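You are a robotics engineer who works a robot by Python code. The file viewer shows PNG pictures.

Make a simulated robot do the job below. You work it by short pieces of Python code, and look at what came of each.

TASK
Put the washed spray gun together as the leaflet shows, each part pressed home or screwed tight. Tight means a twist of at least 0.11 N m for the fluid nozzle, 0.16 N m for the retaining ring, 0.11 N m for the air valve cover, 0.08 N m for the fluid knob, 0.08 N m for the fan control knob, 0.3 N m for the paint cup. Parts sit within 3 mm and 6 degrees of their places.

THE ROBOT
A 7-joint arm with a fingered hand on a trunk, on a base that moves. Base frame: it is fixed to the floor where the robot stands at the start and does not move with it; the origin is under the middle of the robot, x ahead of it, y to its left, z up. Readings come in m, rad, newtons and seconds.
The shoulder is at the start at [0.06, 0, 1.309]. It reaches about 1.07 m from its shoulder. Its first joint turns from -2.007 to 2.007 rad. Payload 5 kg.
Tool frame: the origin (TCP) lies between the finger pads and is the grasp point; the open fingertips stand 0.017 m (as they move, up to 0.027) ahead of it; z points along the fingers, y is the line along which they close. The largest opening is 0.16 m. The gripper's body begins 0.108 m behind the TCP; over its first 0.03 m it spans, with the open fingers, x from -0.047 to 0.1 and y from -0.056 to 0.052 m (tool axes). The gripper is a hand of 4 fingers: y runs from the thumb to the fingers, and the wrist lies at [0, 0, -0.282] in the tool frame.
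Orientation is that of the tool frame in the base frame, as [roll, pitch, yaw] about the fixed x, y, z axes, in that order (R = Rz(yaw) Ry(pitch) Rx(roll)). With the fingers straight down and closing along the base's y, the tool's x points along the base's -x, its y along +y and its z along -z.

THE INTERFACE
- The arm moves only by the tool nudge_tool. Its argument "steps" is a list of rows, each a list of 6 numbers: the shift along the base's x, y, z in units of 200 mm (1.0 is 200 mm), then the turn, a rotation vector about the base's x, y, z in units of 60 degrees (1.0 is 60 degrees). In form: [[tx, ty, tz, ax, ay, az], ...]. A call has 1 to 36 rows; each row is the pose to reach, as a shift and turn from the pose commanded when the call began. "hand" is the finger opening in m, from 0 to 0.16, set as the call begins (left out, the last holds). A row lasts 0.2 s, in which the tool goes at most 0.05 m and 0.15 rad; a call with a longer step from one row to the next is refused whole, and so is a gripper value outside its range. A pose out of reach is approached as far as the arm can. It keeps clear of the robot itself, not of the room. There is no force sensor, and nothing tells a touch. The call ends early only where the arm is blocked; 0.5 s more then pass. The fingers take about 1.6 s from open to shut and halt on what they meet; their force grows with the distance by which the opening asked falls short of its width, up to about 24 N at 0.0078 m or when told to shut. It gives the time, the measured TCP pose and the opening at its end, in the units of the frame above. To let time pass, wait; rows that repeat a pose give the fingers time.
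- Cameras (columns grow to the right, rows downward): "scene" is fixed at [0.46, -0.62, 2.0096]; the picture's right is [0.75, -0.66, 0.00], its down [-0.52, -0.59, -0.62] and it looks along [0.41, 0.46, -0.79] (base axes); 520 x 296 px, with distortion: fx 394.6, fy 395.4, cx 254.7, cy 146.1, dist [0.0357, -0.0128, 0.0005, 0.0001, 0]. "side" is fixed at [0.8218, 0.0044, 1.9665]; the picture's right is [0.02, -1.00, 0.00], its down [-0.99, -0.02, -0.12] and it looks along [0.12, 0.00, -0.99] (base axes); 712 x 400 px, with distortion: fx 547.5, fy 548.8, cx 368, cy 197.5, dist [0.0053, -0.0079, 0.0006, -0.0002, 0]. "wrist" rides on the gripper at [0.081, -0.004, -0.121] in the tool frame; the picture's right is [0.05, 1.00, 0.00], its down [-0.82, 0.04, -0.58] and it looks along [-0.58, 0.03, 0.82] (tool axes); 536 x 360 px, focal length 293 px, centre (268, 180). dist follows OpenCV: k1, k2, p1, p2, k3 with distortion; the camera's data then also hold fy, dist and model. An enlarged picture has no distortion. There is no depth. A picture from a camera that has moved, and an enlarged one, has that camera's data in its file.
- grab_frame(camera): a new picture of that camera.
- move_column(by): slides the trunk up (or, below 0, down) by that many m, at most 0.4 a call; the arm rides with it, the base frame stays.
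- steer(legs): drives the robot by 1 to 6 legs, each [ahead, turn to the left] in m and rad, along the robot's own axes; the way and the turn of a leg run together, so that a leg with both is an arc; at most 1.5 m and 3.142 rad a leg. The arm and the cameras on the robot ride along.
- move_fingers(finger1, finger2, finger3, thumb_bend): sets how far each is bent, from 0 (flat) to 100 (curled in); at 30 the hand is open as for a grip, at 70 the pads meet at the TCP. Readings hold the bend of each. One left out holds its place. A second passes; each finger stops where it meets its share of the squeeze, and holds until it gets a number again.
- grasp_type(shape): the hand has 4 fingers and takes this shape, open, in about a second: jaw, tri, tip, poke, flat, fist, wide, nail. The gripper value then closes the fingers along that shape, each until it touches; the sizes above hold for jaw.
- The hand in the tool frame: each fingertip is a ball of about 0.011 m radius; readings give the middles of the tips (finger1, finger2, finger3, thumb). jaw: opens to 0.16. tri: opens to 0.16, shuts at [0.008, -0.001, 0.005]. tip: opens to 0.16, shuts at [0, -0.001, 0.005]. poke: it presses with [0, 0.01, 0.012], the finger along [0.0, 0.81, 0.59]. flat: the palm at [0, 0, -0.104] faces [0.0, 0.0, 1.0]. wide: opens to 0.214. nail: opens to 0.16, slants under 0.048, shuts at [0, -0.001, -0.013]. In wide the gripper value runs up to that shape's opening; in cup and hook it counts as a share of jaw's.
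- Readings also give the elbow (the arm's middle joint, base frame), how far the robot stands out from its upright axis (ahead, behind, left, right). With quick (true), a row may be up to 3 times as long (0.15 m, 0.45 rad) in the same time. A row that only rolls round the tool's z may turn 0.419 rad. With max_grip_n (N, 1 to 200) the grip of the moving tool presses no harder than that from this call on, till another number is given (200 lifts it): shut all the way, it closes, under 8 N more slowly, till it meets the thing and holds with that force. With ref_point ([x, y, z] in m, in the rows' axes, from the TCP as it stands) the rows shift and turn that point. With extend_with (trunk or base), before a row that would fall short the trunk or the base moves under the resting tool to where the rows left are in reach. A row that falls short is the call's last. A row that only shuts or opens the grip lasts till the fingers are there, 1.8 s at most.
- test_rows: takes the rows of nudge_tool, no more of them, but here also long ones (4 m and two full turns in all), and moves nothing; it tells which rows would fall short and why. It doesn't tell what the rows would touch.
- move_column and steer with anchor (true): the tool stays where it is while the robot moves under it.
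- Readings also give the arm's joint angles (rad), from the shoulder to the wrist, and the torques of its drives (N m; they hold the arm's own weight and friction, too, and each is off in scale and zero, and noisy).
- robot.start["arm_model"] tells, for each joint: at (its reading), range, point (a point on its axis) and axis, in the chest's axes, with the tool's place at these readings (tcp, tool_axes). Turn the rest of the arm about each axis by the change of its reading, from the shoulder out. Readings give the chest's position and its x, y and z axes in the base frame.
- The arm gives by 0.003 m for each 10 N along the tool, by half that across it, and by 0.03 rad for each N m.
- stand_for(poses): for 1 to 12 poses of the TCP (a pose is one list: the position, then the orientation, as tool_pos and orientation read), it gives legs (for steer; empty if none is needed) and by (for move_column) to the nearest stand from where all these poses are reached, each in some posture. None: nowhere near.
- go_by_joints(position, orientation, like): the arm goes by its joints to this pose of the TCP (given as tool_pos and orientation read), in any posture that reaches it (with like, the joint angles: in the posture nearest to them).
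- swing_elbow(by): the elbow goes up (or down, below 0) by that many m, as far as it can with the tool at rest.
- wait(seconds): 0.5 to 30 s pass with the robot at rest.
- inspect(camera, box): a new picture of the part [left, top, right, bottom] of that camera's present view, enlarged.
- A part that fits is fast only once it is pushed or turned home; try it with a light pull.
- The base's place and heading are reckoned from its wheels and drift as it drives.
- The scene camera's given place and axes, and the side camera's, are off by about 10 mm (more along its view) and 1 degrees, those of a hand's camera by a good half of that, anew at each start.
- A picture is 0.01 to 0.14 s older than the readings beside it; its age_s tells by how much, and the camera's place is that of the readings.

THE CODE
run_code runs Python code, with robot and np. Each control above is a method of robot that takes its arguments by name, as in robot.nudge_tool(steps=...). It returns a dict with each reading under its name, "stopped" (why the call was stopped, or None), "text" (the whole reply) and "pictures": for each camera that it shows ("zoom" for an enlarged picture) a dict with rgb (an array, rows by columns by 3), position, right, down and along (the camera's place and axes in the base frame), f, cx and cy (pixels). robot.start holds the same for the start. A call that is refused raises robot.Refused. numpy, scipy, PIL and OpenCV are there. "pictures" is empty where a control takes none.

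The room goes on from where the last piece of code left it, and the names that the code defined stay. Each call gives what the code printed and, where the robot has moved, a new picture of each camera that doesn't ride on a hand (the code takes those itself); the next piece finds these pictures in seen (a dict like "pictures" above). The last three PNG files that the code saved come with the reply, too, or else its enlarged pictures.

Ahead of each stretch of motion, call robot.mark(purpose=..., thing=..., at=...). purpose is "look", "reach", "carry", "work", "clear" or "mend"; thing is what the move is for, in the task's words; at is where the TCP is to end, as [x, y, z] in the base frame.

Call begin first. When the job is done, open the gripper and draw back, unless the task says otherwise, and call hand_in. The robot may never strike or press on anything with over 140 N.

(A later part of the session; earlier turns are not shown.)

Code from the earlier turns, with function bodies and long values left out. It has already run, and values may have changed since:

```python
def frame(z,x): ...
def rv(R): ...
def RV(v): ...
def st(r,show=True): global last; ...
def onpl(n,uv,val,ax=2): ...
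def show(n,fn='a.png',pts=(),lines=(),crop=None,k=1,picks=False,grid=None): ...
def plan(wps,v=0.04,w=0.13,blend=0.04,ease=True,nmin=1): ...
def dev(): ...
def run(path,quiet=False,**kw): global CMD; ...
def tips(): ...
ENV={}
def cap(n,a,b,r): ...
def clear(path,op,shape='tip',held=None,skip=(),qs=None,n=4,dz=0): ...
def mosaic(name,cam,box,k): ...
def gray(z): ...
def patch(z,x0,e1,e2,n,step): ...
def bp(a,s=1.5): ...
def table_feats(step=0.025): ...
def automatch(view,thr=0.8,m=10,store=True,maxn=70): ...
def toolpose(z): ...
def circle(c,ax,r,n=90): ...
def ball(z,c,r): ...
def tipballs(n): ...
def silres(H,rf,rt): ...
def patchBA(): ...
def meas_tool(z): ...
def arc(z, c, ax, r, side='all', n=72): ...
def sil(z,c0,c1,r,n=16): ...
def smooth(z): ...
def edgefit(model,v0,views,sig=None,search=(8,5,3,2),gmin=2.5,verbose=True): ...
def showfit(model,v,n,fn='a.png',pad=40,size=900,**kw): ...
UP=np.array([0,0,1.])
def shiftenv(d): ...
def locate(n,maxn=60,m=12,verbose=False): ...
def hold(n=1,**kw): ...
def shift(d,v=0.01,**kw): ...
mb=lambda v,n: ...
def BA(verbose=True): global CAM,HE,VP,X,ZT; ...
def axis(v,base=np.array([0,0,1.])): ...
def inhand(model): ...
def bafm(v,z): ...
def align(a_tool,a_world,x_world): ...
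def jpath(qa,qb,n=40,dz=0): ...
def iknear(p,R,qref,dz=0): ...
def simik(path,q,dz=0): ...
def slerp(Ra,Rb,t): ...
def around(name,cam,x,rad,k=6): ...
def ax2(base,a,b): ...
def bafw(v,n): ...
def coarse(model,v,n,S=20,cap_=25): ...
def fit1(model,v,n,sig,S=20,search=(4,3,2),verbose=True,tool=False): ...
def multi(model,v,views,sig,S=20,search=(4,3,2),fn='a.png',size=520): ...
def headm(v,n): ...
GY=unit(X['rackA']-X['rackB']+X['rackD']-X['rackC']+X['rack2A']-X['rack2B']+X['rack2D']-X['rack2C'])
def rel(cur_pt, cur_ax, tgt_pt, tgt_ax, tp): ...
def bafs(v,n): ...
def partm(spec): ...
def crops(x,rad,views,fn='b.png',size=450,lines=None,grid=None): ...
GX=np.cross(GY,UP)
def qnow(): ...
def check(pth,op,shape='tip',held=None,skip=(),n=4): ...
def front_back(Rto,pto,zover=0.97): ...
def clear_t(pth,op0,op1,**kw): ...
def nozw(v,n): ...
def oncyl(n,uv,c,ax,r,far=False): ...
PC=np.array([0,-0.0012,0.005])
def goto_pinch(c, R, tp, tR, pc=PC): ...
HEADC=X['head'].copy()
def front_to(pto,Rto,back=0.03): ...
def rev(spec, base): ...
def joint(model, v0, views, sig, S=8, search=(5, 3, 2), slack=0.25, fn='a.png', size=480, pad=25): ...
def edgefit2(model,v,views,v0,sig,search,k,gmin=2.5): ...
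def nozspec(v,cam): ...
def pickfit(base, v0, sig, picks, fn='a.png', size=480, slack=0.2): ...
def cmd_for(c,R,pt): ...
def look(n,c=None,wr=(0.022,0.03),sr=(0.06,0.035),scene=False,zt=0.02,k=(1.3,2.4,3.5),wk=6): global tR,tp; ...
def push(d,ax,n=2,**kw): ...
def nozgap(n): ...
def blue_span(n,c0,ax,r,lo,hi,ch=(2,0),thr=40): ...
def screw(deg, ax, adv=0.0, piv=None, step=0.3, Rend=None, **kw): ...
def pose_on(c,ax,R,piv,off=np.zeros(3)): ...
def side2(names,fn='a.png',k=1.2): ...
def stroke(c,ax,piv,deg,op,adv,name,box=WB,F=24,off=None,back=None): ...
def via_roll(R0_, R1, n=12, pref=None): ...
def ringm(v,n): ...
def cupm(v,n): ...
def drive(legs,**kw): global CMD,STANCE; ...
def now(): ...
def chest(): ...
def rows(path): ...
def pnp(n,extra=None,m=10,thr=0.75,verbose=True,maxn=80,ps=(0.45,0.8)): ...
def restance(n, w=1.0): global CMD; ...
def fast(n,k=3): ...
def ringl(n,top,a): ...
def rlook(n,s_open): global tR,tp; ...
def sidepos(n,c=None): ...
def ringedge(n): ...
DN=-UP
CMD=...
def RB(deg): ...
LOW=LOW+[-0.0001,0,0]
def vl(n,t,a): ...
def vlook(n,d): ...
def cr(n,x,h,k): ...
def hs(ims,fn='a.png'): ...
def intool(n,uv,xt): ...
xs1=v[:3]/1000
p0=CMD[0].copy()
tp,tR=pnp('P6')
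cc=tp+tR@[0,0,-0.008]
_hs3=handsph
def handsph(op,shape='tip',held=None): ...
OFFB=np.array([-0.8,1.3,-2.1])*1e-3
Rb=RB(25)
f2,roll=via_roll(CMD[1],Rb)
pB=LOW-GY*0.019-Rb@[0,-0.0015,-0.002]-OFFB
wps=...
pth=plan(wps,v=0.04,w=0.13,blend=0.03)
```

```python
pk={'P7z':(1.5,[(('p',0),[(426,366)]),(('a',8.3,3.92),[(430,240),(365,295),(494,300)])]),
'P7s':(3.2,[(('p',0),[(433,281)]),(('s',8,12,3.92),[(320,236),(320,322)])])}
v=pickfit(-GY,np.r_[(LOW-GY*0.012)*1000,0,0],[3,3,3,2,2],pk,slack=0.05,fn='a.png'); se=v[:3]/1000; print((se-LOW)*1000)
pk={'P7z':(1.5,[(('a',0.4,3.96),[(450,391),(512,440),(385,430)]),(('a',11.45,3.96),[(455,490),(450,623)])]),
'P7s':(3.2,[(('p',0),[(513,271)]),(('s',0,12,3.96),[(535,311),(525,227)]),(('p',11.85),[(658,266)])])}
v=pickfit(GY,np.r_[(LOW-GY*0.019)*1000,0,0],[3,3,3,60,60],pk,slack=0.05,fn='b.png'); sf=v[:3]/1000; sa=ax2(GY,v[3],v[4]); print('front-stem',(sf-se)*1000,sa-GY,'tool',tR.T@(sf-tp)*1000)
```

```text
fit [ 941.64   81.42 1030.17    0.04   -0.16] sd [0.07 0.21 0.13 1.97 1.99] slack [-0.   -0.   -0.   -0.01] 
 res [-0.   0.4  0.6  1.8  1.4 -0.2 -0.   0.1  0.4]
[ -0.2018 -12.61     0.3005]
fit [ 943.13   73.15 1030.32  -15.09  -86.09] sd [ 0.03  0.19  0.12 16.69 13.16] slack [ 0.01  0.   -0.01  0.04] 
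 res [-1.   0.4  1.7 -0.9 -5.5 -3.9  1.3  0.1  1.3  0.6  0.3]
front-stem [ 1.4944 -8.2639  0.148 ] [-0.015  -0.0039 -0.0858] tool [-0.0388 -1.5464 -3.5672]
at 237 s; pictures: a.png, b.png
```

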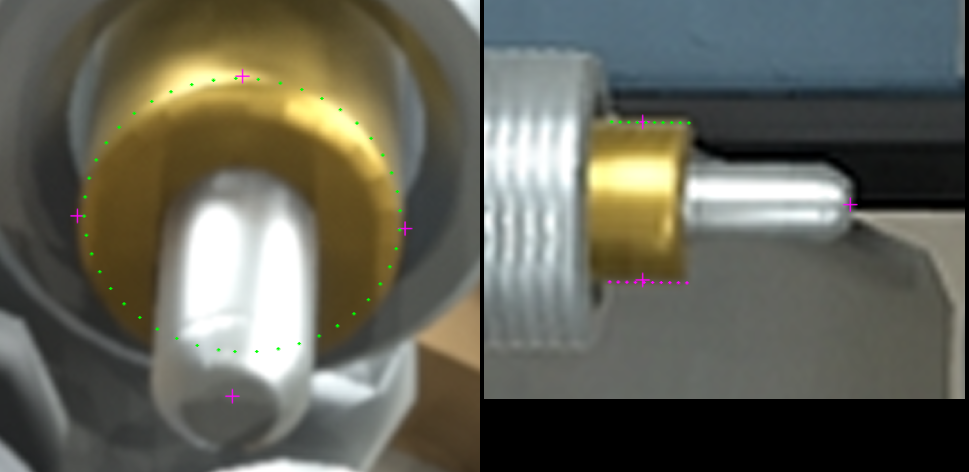

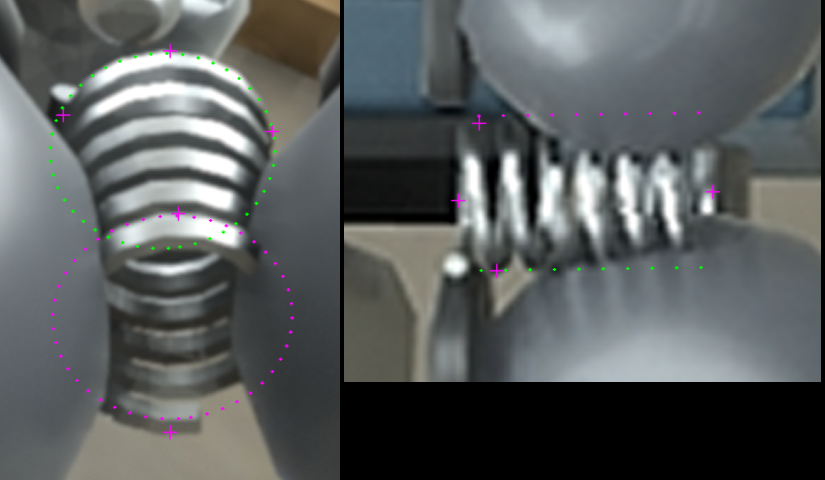

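```python
p1=CMD[0]+[-0.0009,0,-0.0005]
run([(p1+GY*d,CMD[1]) for d in(0.003,0.006,0.007)])
def slook(n):
    look(n,c=LOW-GY*0.012,wr=(0.02,0.022),sr=(0.035,0.02),k=(1.8,4,4))
slook('P8')
```

```text
t 237.4 stop None pos [0.9433, 0.0825, 1.0309] dev mm [-0.  -0.  -1.2] mrad [ 0.8 -0.5 -4.4] open 0.0051 q [1.361, 1.293, 0.454, 1.758, -0.019, 1.738, -2.107] cz 1.309
P8 matches 11 vis-meas [-0.06  0.67 -0.38  0.03  0.78 -0.72] vis-cmd [-0.11  0.61 -1.21] [ 0.9 -0.5 -4.8]
at 237 s; pictures: scene, side, z.png, a.png, b.png
```

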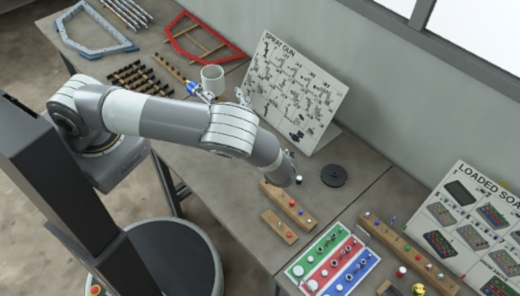

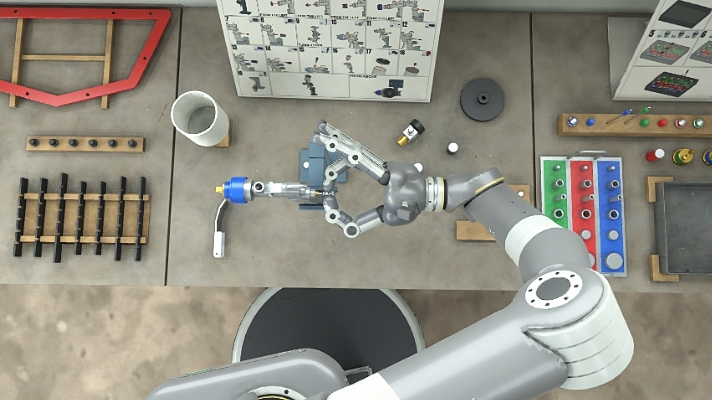

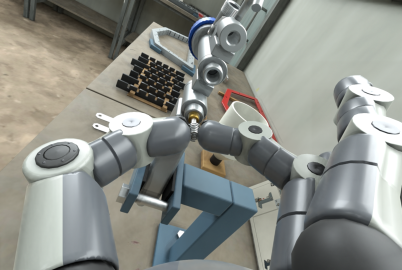

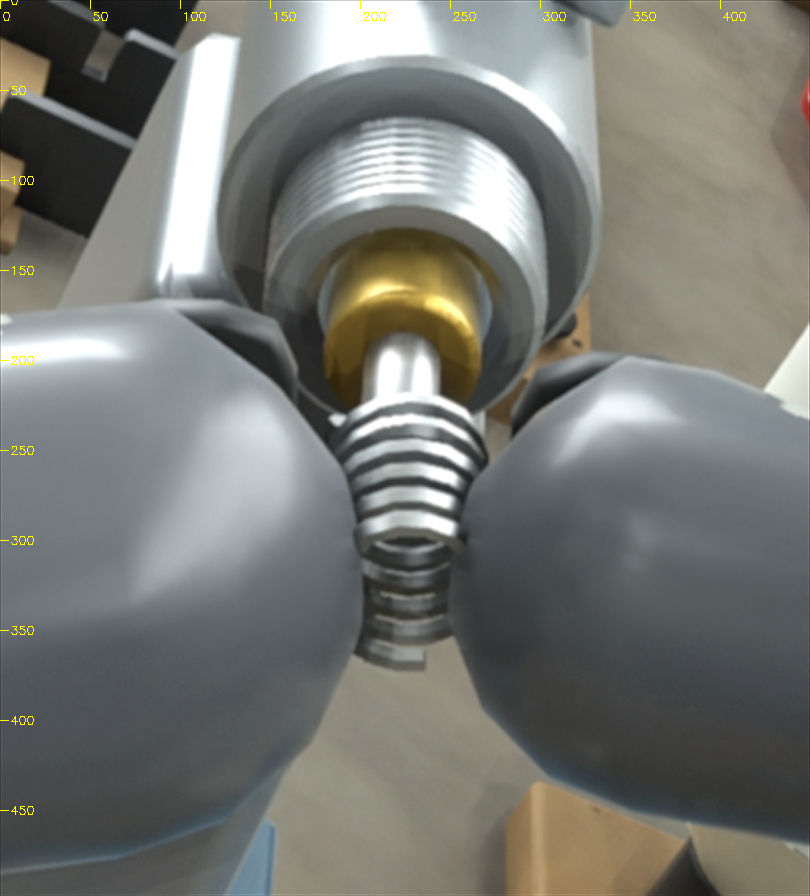

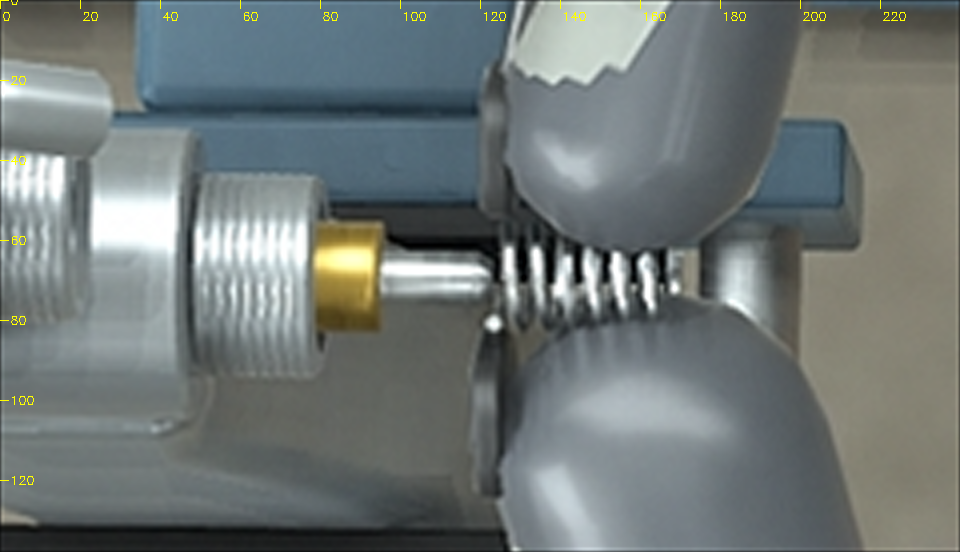

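```python
p1=CMD[0]+[0,0,-0.0004]
run([(p1+GY*d,CMD[1]) for d in(0.003,0.006,0.0085,0.0097)]); tips()
slook('P9')
```

```text
t 238.5 stop None pos [0.9433, 0.092, 1.0304] dev mm [ 0.  -0.2 -1.3] mrad [-0.1 -0.5 -2.6] open 0.0054 q [1.354, 1.293, 0.457, 1.775, 0.0, 1.714, -2.103] cz 1.309
tips [[0.03, 0.1006, 0.0018], [0.0007, 0.0111, -0.0129], [-0.0301, 0.1102, -0.0021], [0.0001, -0.0153, -0.0134]] bend [22.0, 74.0, 13.0, 86.0] open 0.0054
P9 matches 7 vis-meas [-0.08  0.2   0.24  0.29  0.22 -0.01] vis-cmd [ 0.12 -0.69 -1.6 ] [ 0.5 -0.2 -3.7]
at 238 s; pictures: scene, side, z.png, a.png, b.png
```

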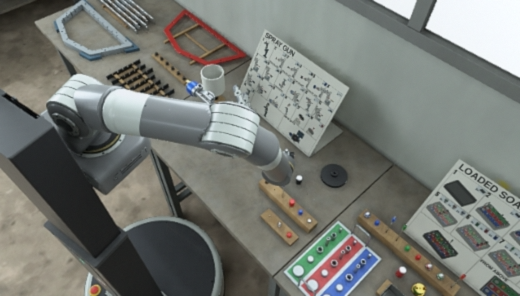

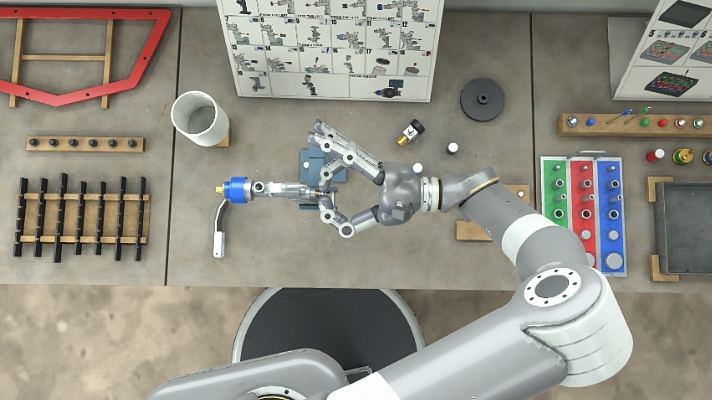

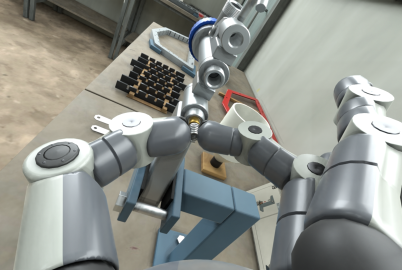

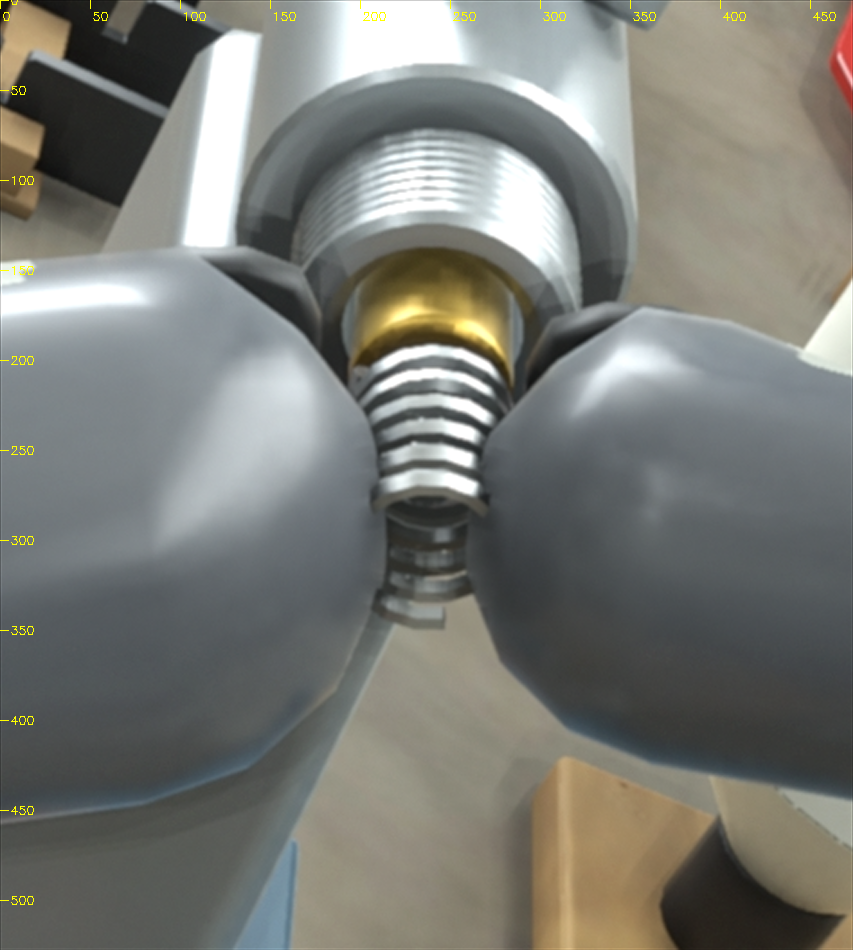

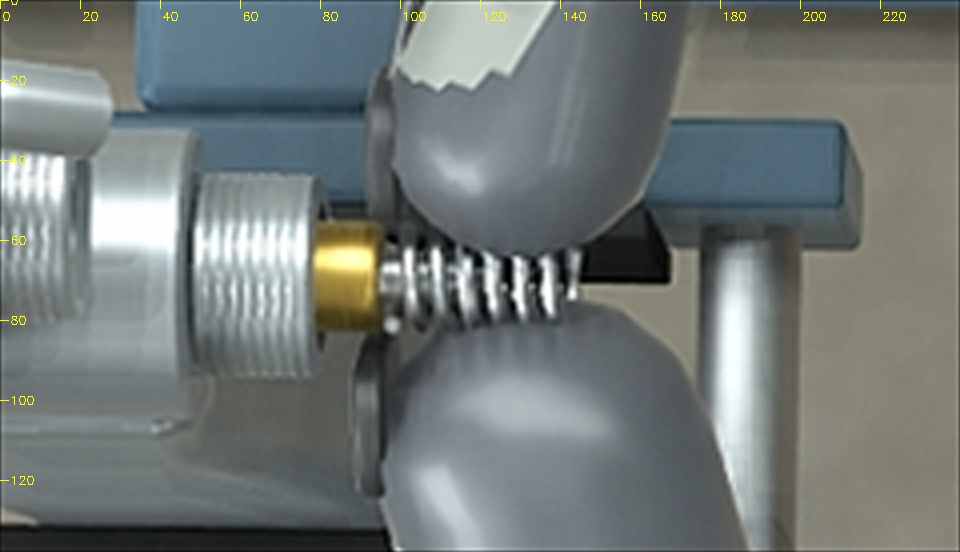

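```python
push(1.0,GY,1,quiet=True)
robot.mark(purpose='clear',thing='short spring (air valve spring)',at=[0.943,0.06,1.03])
p1=CMD[0].copy(); run([(p1-GY*d,CMD[1]) for d in(0.0003,0.001,0.004,0.012,0.022)],hand=0.022); tips()
slook('P10')
```

```text
t 241.3 stop None pos [0.9445, 0.0727, 1.0305] dev mm [ 1.1  1.5 -1.2] mrad [-0.9 -0.5 -1.8] open 0.0227 q [1.36, 1.288, 0.442, 1.738, -0.035, 1.775, -2.122] cz 1.3062
tips [[0.0294, 0.1252, -0.0149], [-0.0005, 0.0209, -0.0125], [-0.0307, 0.1231, -0.013], [-0.0004, -0.024, -0.0137]] bend [1.0, 70.0, 2.0, 55.0] open 0.0227
P10 matches 18 vis-meas [-0.79  0.65 -0.21  0.18  1.54 -0.85] vis-cmd [ 0.61  1.63 -1.38] [ 0.   0.8 -3.6]
at 241 s; pictures: scene, side, z.png, a.png, b.png
```

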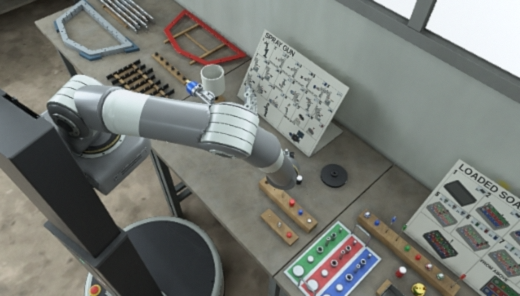

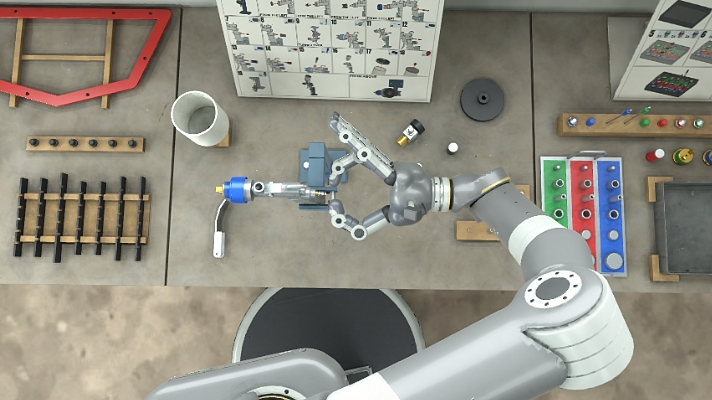

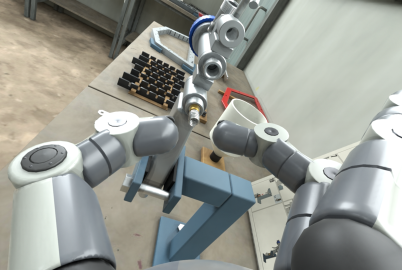

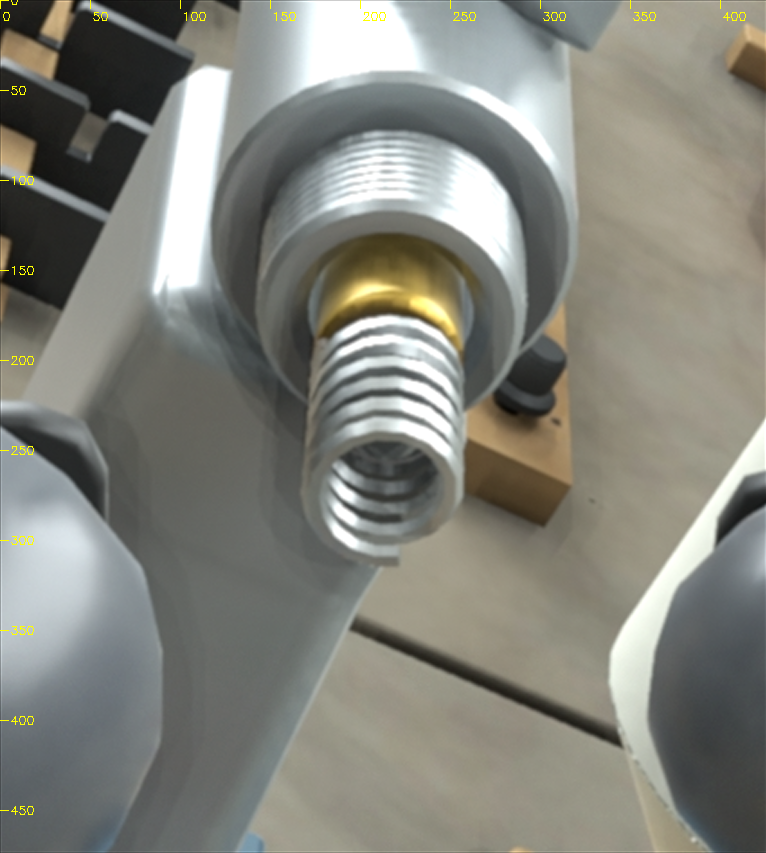

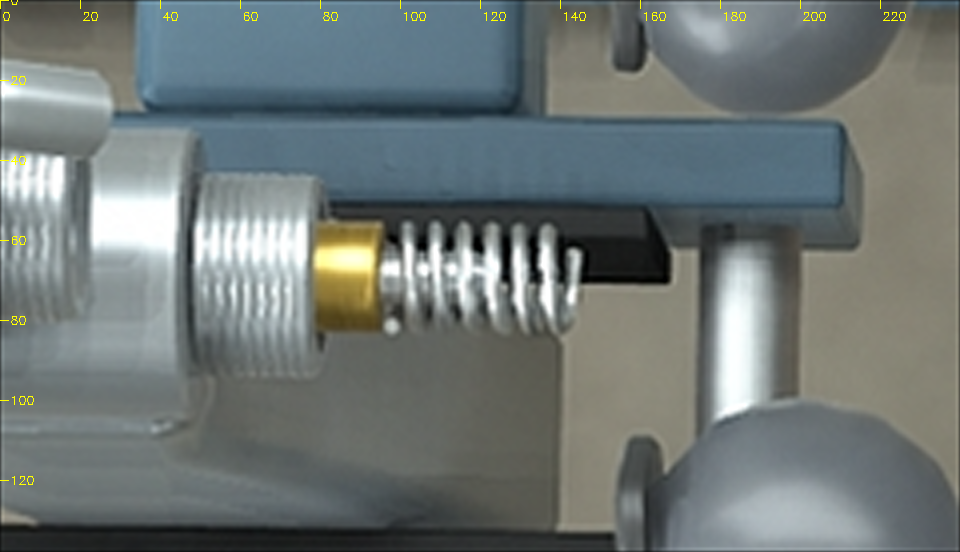

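```python
mosaic('G1','wrist',[130,10,400,330],6); show('G1','a.png',k=0.6,grid=100)
show('V5','b.png',k=1.2,crop=(450,100,1150,900),grid=50)
print({k:ENV[k] for k in('handle','handle2','clamp','clampbolt','beam','post','lowb','inlet')})
```

```text
{'handle': ('b', array([0.9285, 0.081 , 0.928 ]), array([0.9535, 0.134 , 0.988 ])), 'handle2': ('b', array([0.9285, 0.099 , 0.983 ]), array([0.9535, 0.141 , 1.058 ])), 'clamp': ('b', array([0.9195, 0.059 , 0.939 ]), array([0.9625, 0.131 , 0.97  ])), 'clampbolt': ('b', array([0.9115, 0.06  , 0.947 ]), array([0.9205, 0.074 , 0.962 ])), 'beam': ('b', array([0.9615, 0.085 , 0.939 ]), array([1.0245, 0.116 , 0.969 ])), 'post': ('b', array([1.0165, 0.085 , 0.7975]), array([1.0475, 0.116 , 0.969 ])), 'lowb': ('c', array([0.941 , 0.101 , 1.0295]), array([0.941 , 0.134 , 1.0295]), 0.009), 'inlet': ('c', array([0.941, 0.099, 0.903]), array([0.941, 0.099, 0.933]), 0.008)}
at 241 s; pictures: a.png, b.png
```

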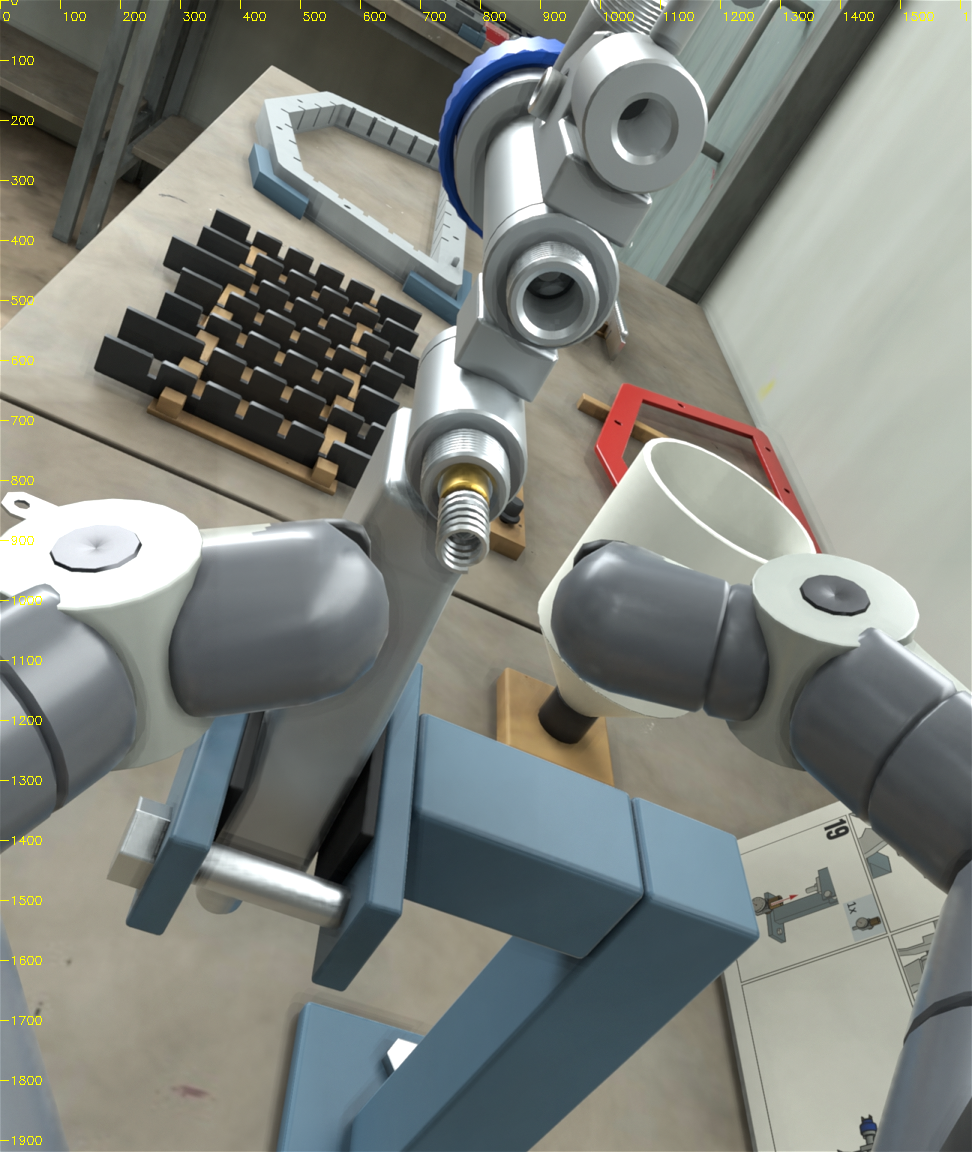

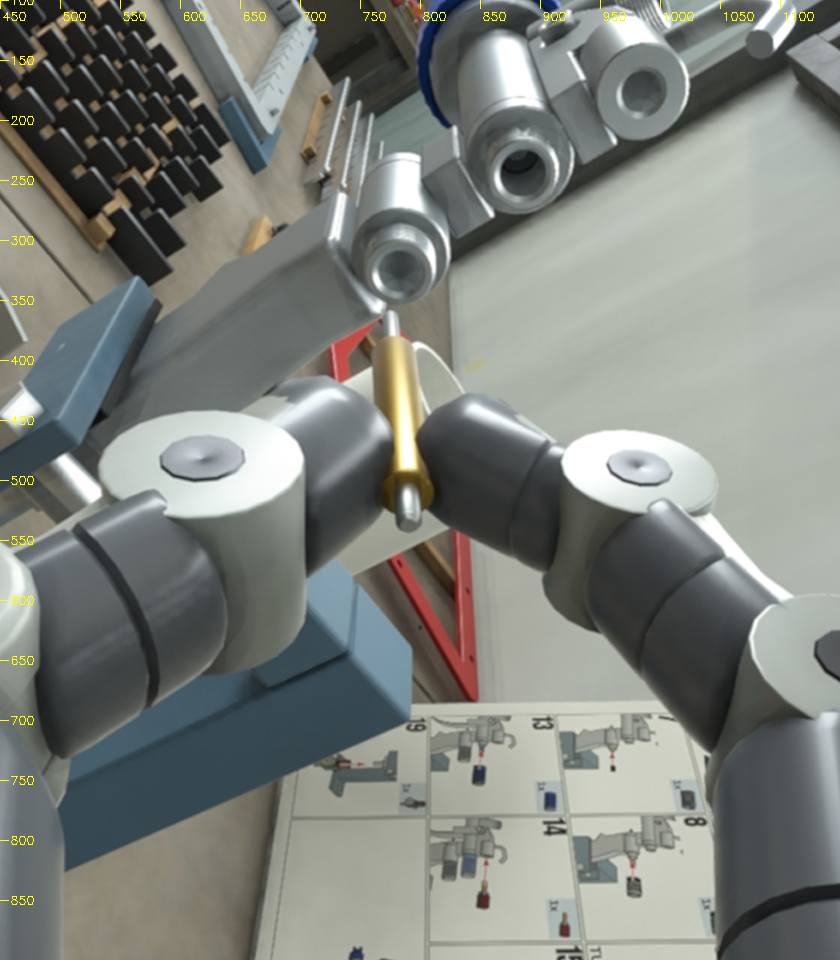

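```python
for uv in [(460,572),(430,640),(390,722),(350,790),(312,860)]: print('rear',onpl('G1',np.array(uv)/0.6,0.953,0).round(4))
for uv in [(438,572),(430,620),(440,700),(455,770),(315,460),(340,580),(333,605),(380,670),(392,725)]: print('g1',onpl('g1',np.array(uv)/3.5,0.931,0).round(4))
ims=[show('G1',None,crop=(760,40,1220,620),k=1.4,grid=50),show('V11w',None,crop=(580,60,1080,540),k=1.4,grid=50)]; hs(ims)
```

```text
rear [0.953  0.1099 1.0056]
rear [0.953  0.1024 0.9936]
rear [0.953  0.0954 0.977 ]
rear [0.953  0.0933 0.9584]
rear [0.953  0.0891 0.9402]
g1 [0.931  0.1025 1.0222]
g1 [0.931  0.1064 1.0072]
g1 [0.931  0.1064 0.9876]
g1 [0.931  0.1046 0.9717]
g1 [0.931  0.1338 1.0223]
g1 [0.931  0.1313 0.9955]
g1 [0.931  0.1344 0.9867]
g1 [0.931  0.123  0.9805]
g1 [0.931  0.1216 0.9679]
at 241 s; pictures: a.png
```

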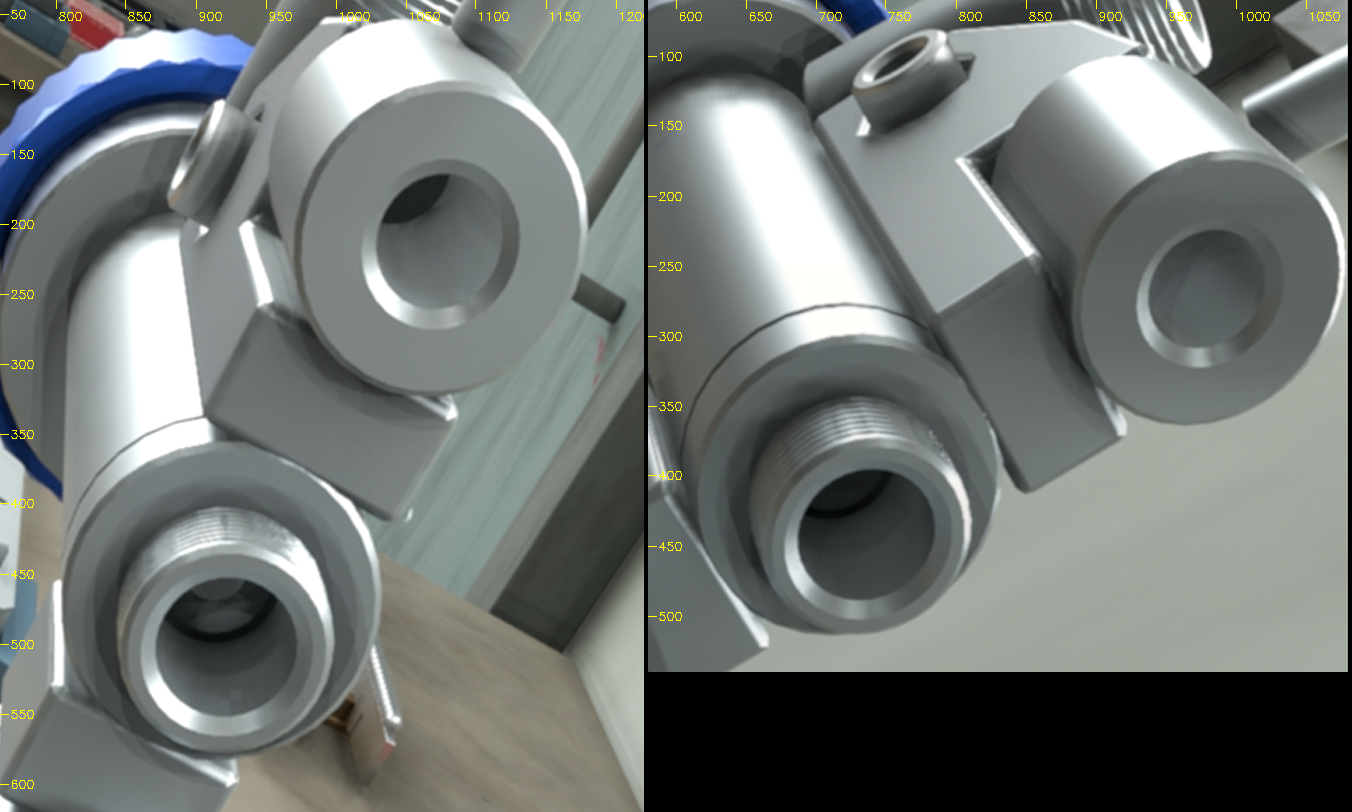

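```python
g_=lambda L:[(760+x/1.4,40+y/1.4) for x,y in L]; w_=lambda L:[(580+(x-648)/1.4,60+y/1.4) for x,y in L]
pk={'G1':(1,[(lambda v:('a',1,v[5]),g_([(227,578),(157,648),(297,648),(227,716)])),(lambda v:('a',v[7],v[6]),g_([(222,443),(63,590),(381,580)]))]),
'V11w':(1,[(lambda v:('a',1,v[5]),w_([(866,470),(798,535),(935,535),(866,602)])),(lambda v:('a',v[7],v[6]),w_([(850,335),(697,490),(1001,470)]))]),
'g2':(2.5,[(('a',0,6.3),[(716,335)]),(('s',1,8,7.3),[(670,395)])])}
v=pickfit(-GY,np.r_[941.8,107,1060,0,0,4.5,10.4,9],[5,5,5,2,2,1,1,2],pk,slack=0.3,fn='a.png'); MID=v[:3]/1000
pk={'G1':(1,[(lambda v:('a',1,v[5]),g_([(440,174),(376,243),(504,240),(440,310)])),(lambda v:('a',0.5,v[6]),g_([(294,250),(586,230),(435,393)]))]),
'V11w':(1,[(lambda v:('a',1,v[5]),w_([(1210,229),(1149,288),(1267,288),(1207,349)])),(lambda v:('a',0.5,v[6]),w_([(1073,300),(1342,270),(1200,424)]))]),
'g2':(2.5,[(lambda v:('a',0,v[6]-0.5),[(632,295)]),(lambda v:('s',1,20,v[6]),[(500,205),(500,383)])])}
v=pickfit(-GY,np.r_[941.8,113,1089,0,0,4.2,9.5],[5,5,5,2,2,1,1],pk,slack=0.3,fn='b.png'); FAN=v[:3]/1000
print(LOW,MID,FAN,(MID-HEADC)@GX,(LOW-HEADC)@GX,(FAN-HEADC)@GX)
```

```text
fit [ 941.67  106.69 1060.12   -0.47   -0.58    4.83   11.29    9.62] sd [0.15 0.31 0.12 1.98 1.99 0.03 0.05 0.2 ] slack [ 0.12  0.16 -0.03 -0.24  0.11  0.06] 
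 res [-0.3 -0.4 -0.5 -0.2 -0.4  0.4  0.9  0.5  0.7 -0.3  0.8  1.  -2.7 -0.3 -0.2 -0.1]
fit [ 941.53  112.5  1087.94    0.04   -0.28    4.12    9.32] sd [0.15 0.32 0.1  1.99 2.   0.03 0.04] slack [ 0.16  0.15 -0.05 -0.26  0.23  0.1 ] 
 res [-1.5 -0.6  0.5  0.2  0.6 -0.  -1.3  0.7 -0.6  1.2  0.   0.9 -1.  -0.1 -0.3  1.  -1.3]
[0.9418 0.094  1.0299] [0.9417 0.1067 1.0601] [0.9415 0.1125 1.0879] -0.0003253501649563686 -0.00024312356749536698 -0.0004313161351005965
at 241 s; pictures: a.png, b.png
```

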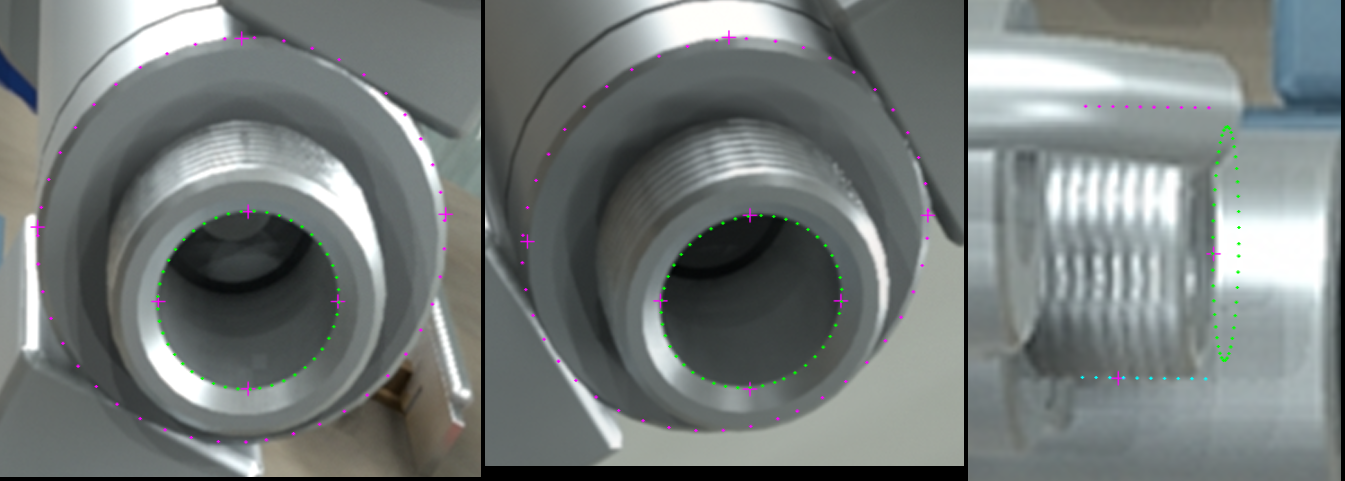

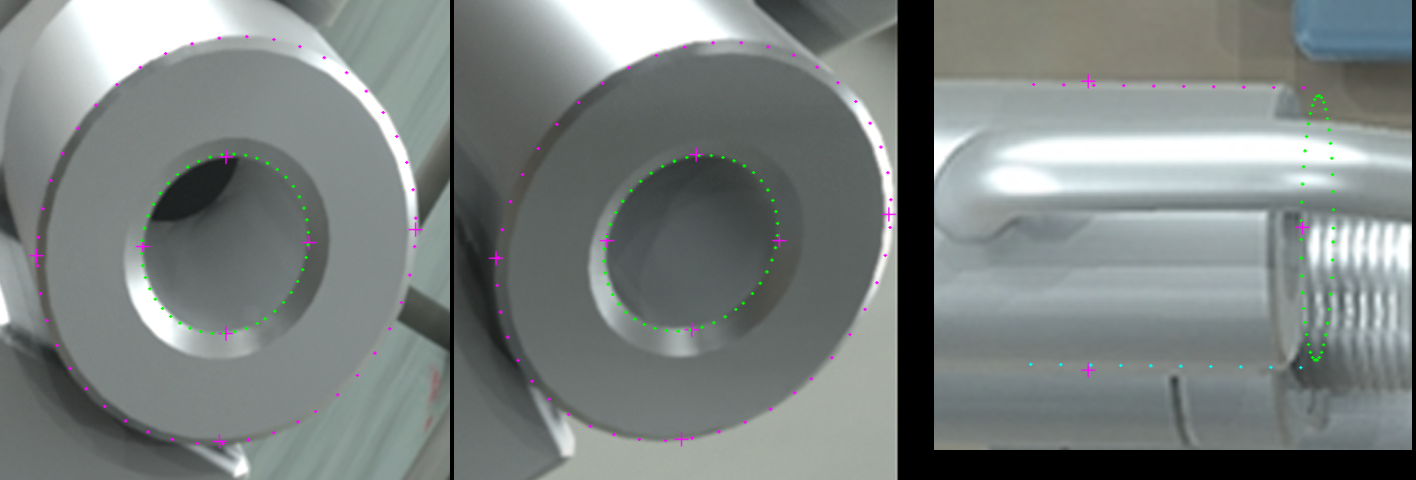

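```python
MID=np.array([0.9416,0.108,1.060]); FAN=np.array([0.9415,0.114,1.088])
cap('valve_in',LOW,LOW-GY*0.014,0.004)
xc=np.array([1.073,-0.176,0.831]); a_=np.radians(20); RC=frame(DN,[-np.sin(a_),np.cos(a_),0])
f2,roll=via_roll(CMD[1],RC); print(roll); p0=CMD[0].copy()
wps=[(p0-GY*0.03,f2(0.0,0.0)),(np.array([0.99,-0.04,1.03]),f2(0.35,0.3)),(np.array([1.06,-0.15,0.96]),f2(0.95,0.9)),(xc+[0,0,0.06],RC),(xc+[0,0,0.022],RC)]
pth=plan(wps,v=0.04,w=0.13,blend=0.03); check(pth,0.036,'tip',n=6); print(clear_t(pth,0.16,0.036))
print(clear([(xc+[0,0,0.0],RC)],0.036,'tip',held=[[0,0,0,0.001]],n=6))
robot.mark(purpose='reach',thing='air valve cover',at=[1.073,-0.176,0.83])
st(robot.grasp_type(shape='tip'),False)
run(pth,hand=0.034)
look('K1',c=xc-[0,0,0.012],wr=(0.025,0.03),sr=(0.04,0.03),scene=True,k=(1.5,2.4,3)); show('K1','b.png',k=0.6)
```

```text
0.0939945856654421
17 every row is in reach ik 0.0001 minmargin [0.58 1.13 2.12 0.84 2.77 1.03 0.87] qend [ 0.73  1.05 -0.06  1.6  -0.04  0.57 -1.13]
   [('cover', 'thumb', 16, 15), ('reg', 'f1', 16, 19), ('valve_in', 'thumb', 0, 21), ('leaflet', 'f1', 16, 23), ('needle', 'arm', 0, 27), ('handle', 'thumb', 0, 30)]
[(15, 'cover', 'thumb', 16), (24, 'cover', 'thumb', 15), (29, 'needle', 'wrist', 0)]
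[('cover', 'held', 0, 0), ('reg', 'f1', 0, 9), ('leaflet', 'f1', 0, 12), ('table', 'thumb', 0, 14), ('lid', 'spare', 0, 18), ('rack', 'thumb', 0, 38)]
t 246.2 stop None pos [1.0732, -0.1751, 0.8509] dev mm [ 0.4  1.3 -2.1] mrad [-2.4  0.8 -1.5] open 0.034 q [0.737, 1.056, -0.052, 1.602, -0.049, 0.562, -1.108] cz 1.3062
K1 matches 15 vis-meas [ 0.15  0.58  0.26  0.48 -0.51 -0.01] vis-cmd [ 0.05  1.64 -0.91] [-1.9  0.3 -0.2]
at 246 s; pictures: scene, side, a.png, c.png, b.png
```

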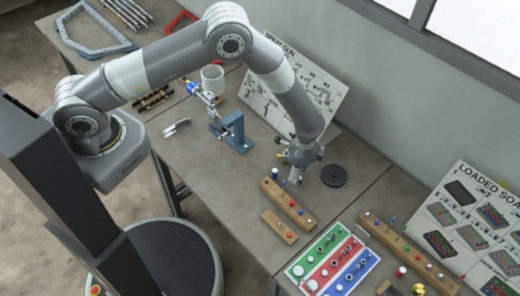

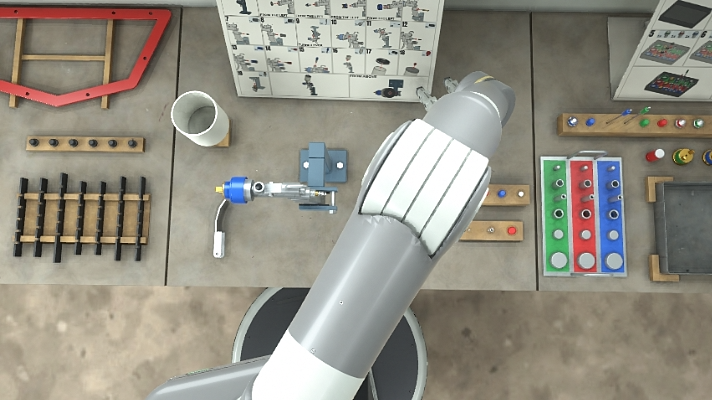

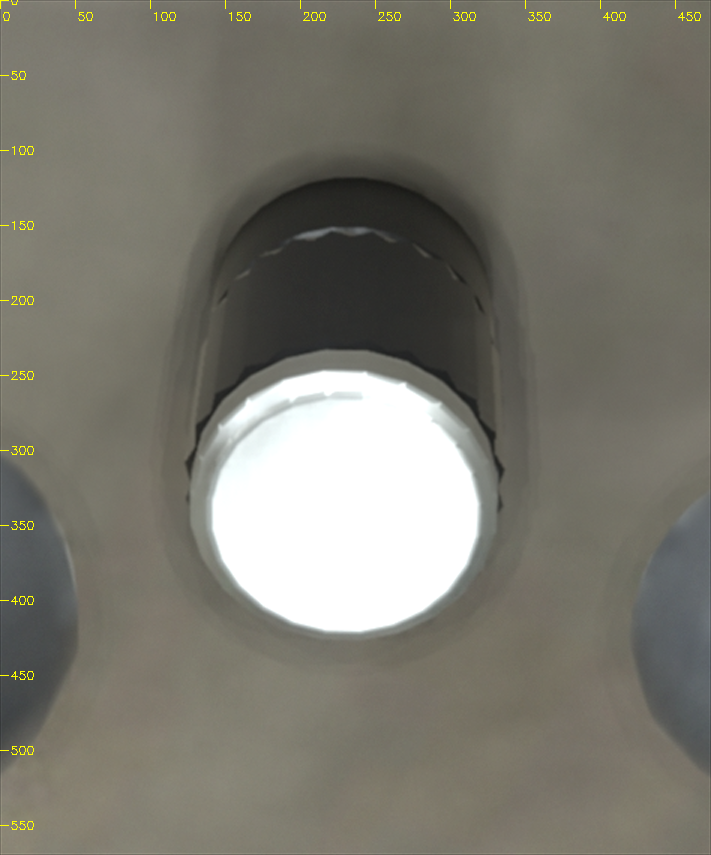

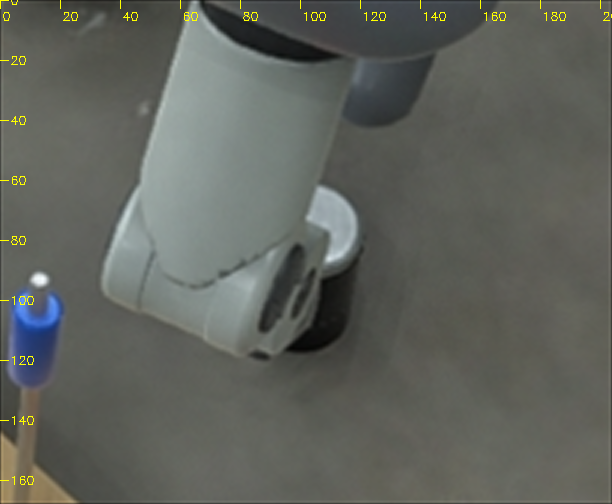

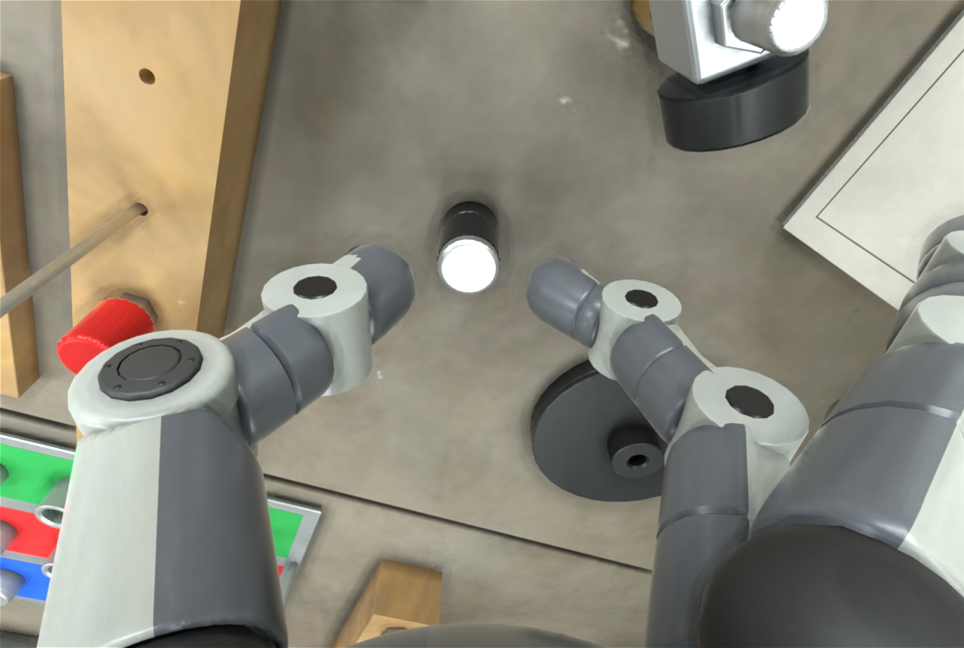

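```python
pk={'K1z':(1.5,[(lambda v:('a',0,v[5]),[(212,510),(481,515),(345,633),(345,395)]),(lambda v:('a',v[7],v[6]),[(353,177),(215,265),(490,270)]),(lambda v:('a',v[8],v[6]),[(345,349),(190,495),(499,500)])]),
'vk':(2,[(('p',0),[(746,127)]),(lambda v:('a',v[7],v[6]),[(740,209)])]),
'P2':(0.6,[(('p',0),[(327,564)]),(lambda v:('a',v[7],v[6]),[(338,501)])])}
v=pickfit(UP,np.r_[xc*1000,0,0,9,10,31,3],[5,5,5,1,1,1,1,3,2],pk,slack=0.7); print('bottom',v[2]-v[7]); xc=v[:3]/1000
```

```text
fit [1072.31 -175.61  831.19    0.38   -0.5     8.89   10.52   30.94    3.26] sd [0.3  0.34 0.51 1.01 1.04 0.05 0.07 0.28 0.22] slack [ 0.08  0.74 -0.09 -0.14  0.38 -0.23] 
 res [-1.3  0.2  1.6 -0.2  0.5  4.   1.2 -0.3 -0.6 -3.1  0.   1.  -1.1  0.7 -5.7 -1.6]
bottom 800.2471447628909
at 246 s; pictures: a.png
```

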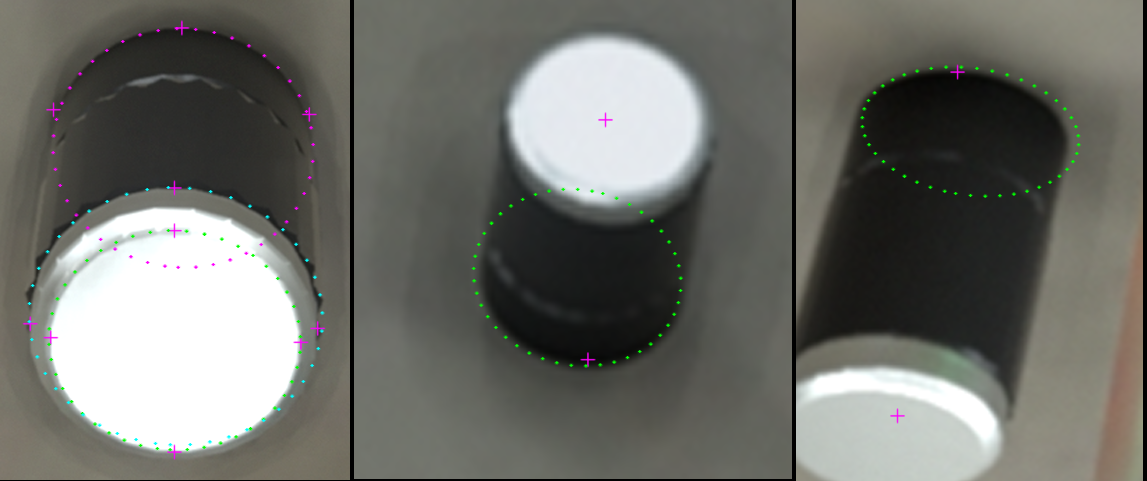

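```python
c=np.array([xc[0],xc[1],0.8245]); Rg=RV(-0.6*rv(tR@CMD[1].T))@CMD[1]
pg=goto_pinch(c,RC,tp,tR,np.array([0,-0.0006,0.005]))-np.array([-0.8,0.4,-0.4])*1e-3
run([(pg+[0,0,d],Rg) for d in(0.014,0.005,0.001,0)])
fast('K2'); tp,tR=pnp('K2'); print('pinch',(tp+tR@PC-c)*1000)
around('K2z','wrist',c,(0.03,0.025)); show('K2z','a.png',k=1.0,pts=[tp+tR@PC,c,xc],lines=[circle(xc,UP,0.0089)])
```

```text
t 247.2 stop None pos [1.0732, -0.1772, 0.8291] dev mm [-0.3  0.6 -1.7] mrad [-1.7  1.7 -1.6] open 0.034 q [0.744, 1.108, -0.049, 1.567, -0.045, 0.543, -1.105] cz 1.3062
K2 matches 16 vis-meas [ 0.42  0.98 -0.49  0.86 -0.35 -0.21] vis-cmd [-0.08  1.15 -1.76] [-2.2  1.6 -1.2]
pinch [ 0.1004 -1.0927 -0.4459]
at 247 s; pictures: scene, side, z.png, a.png
```

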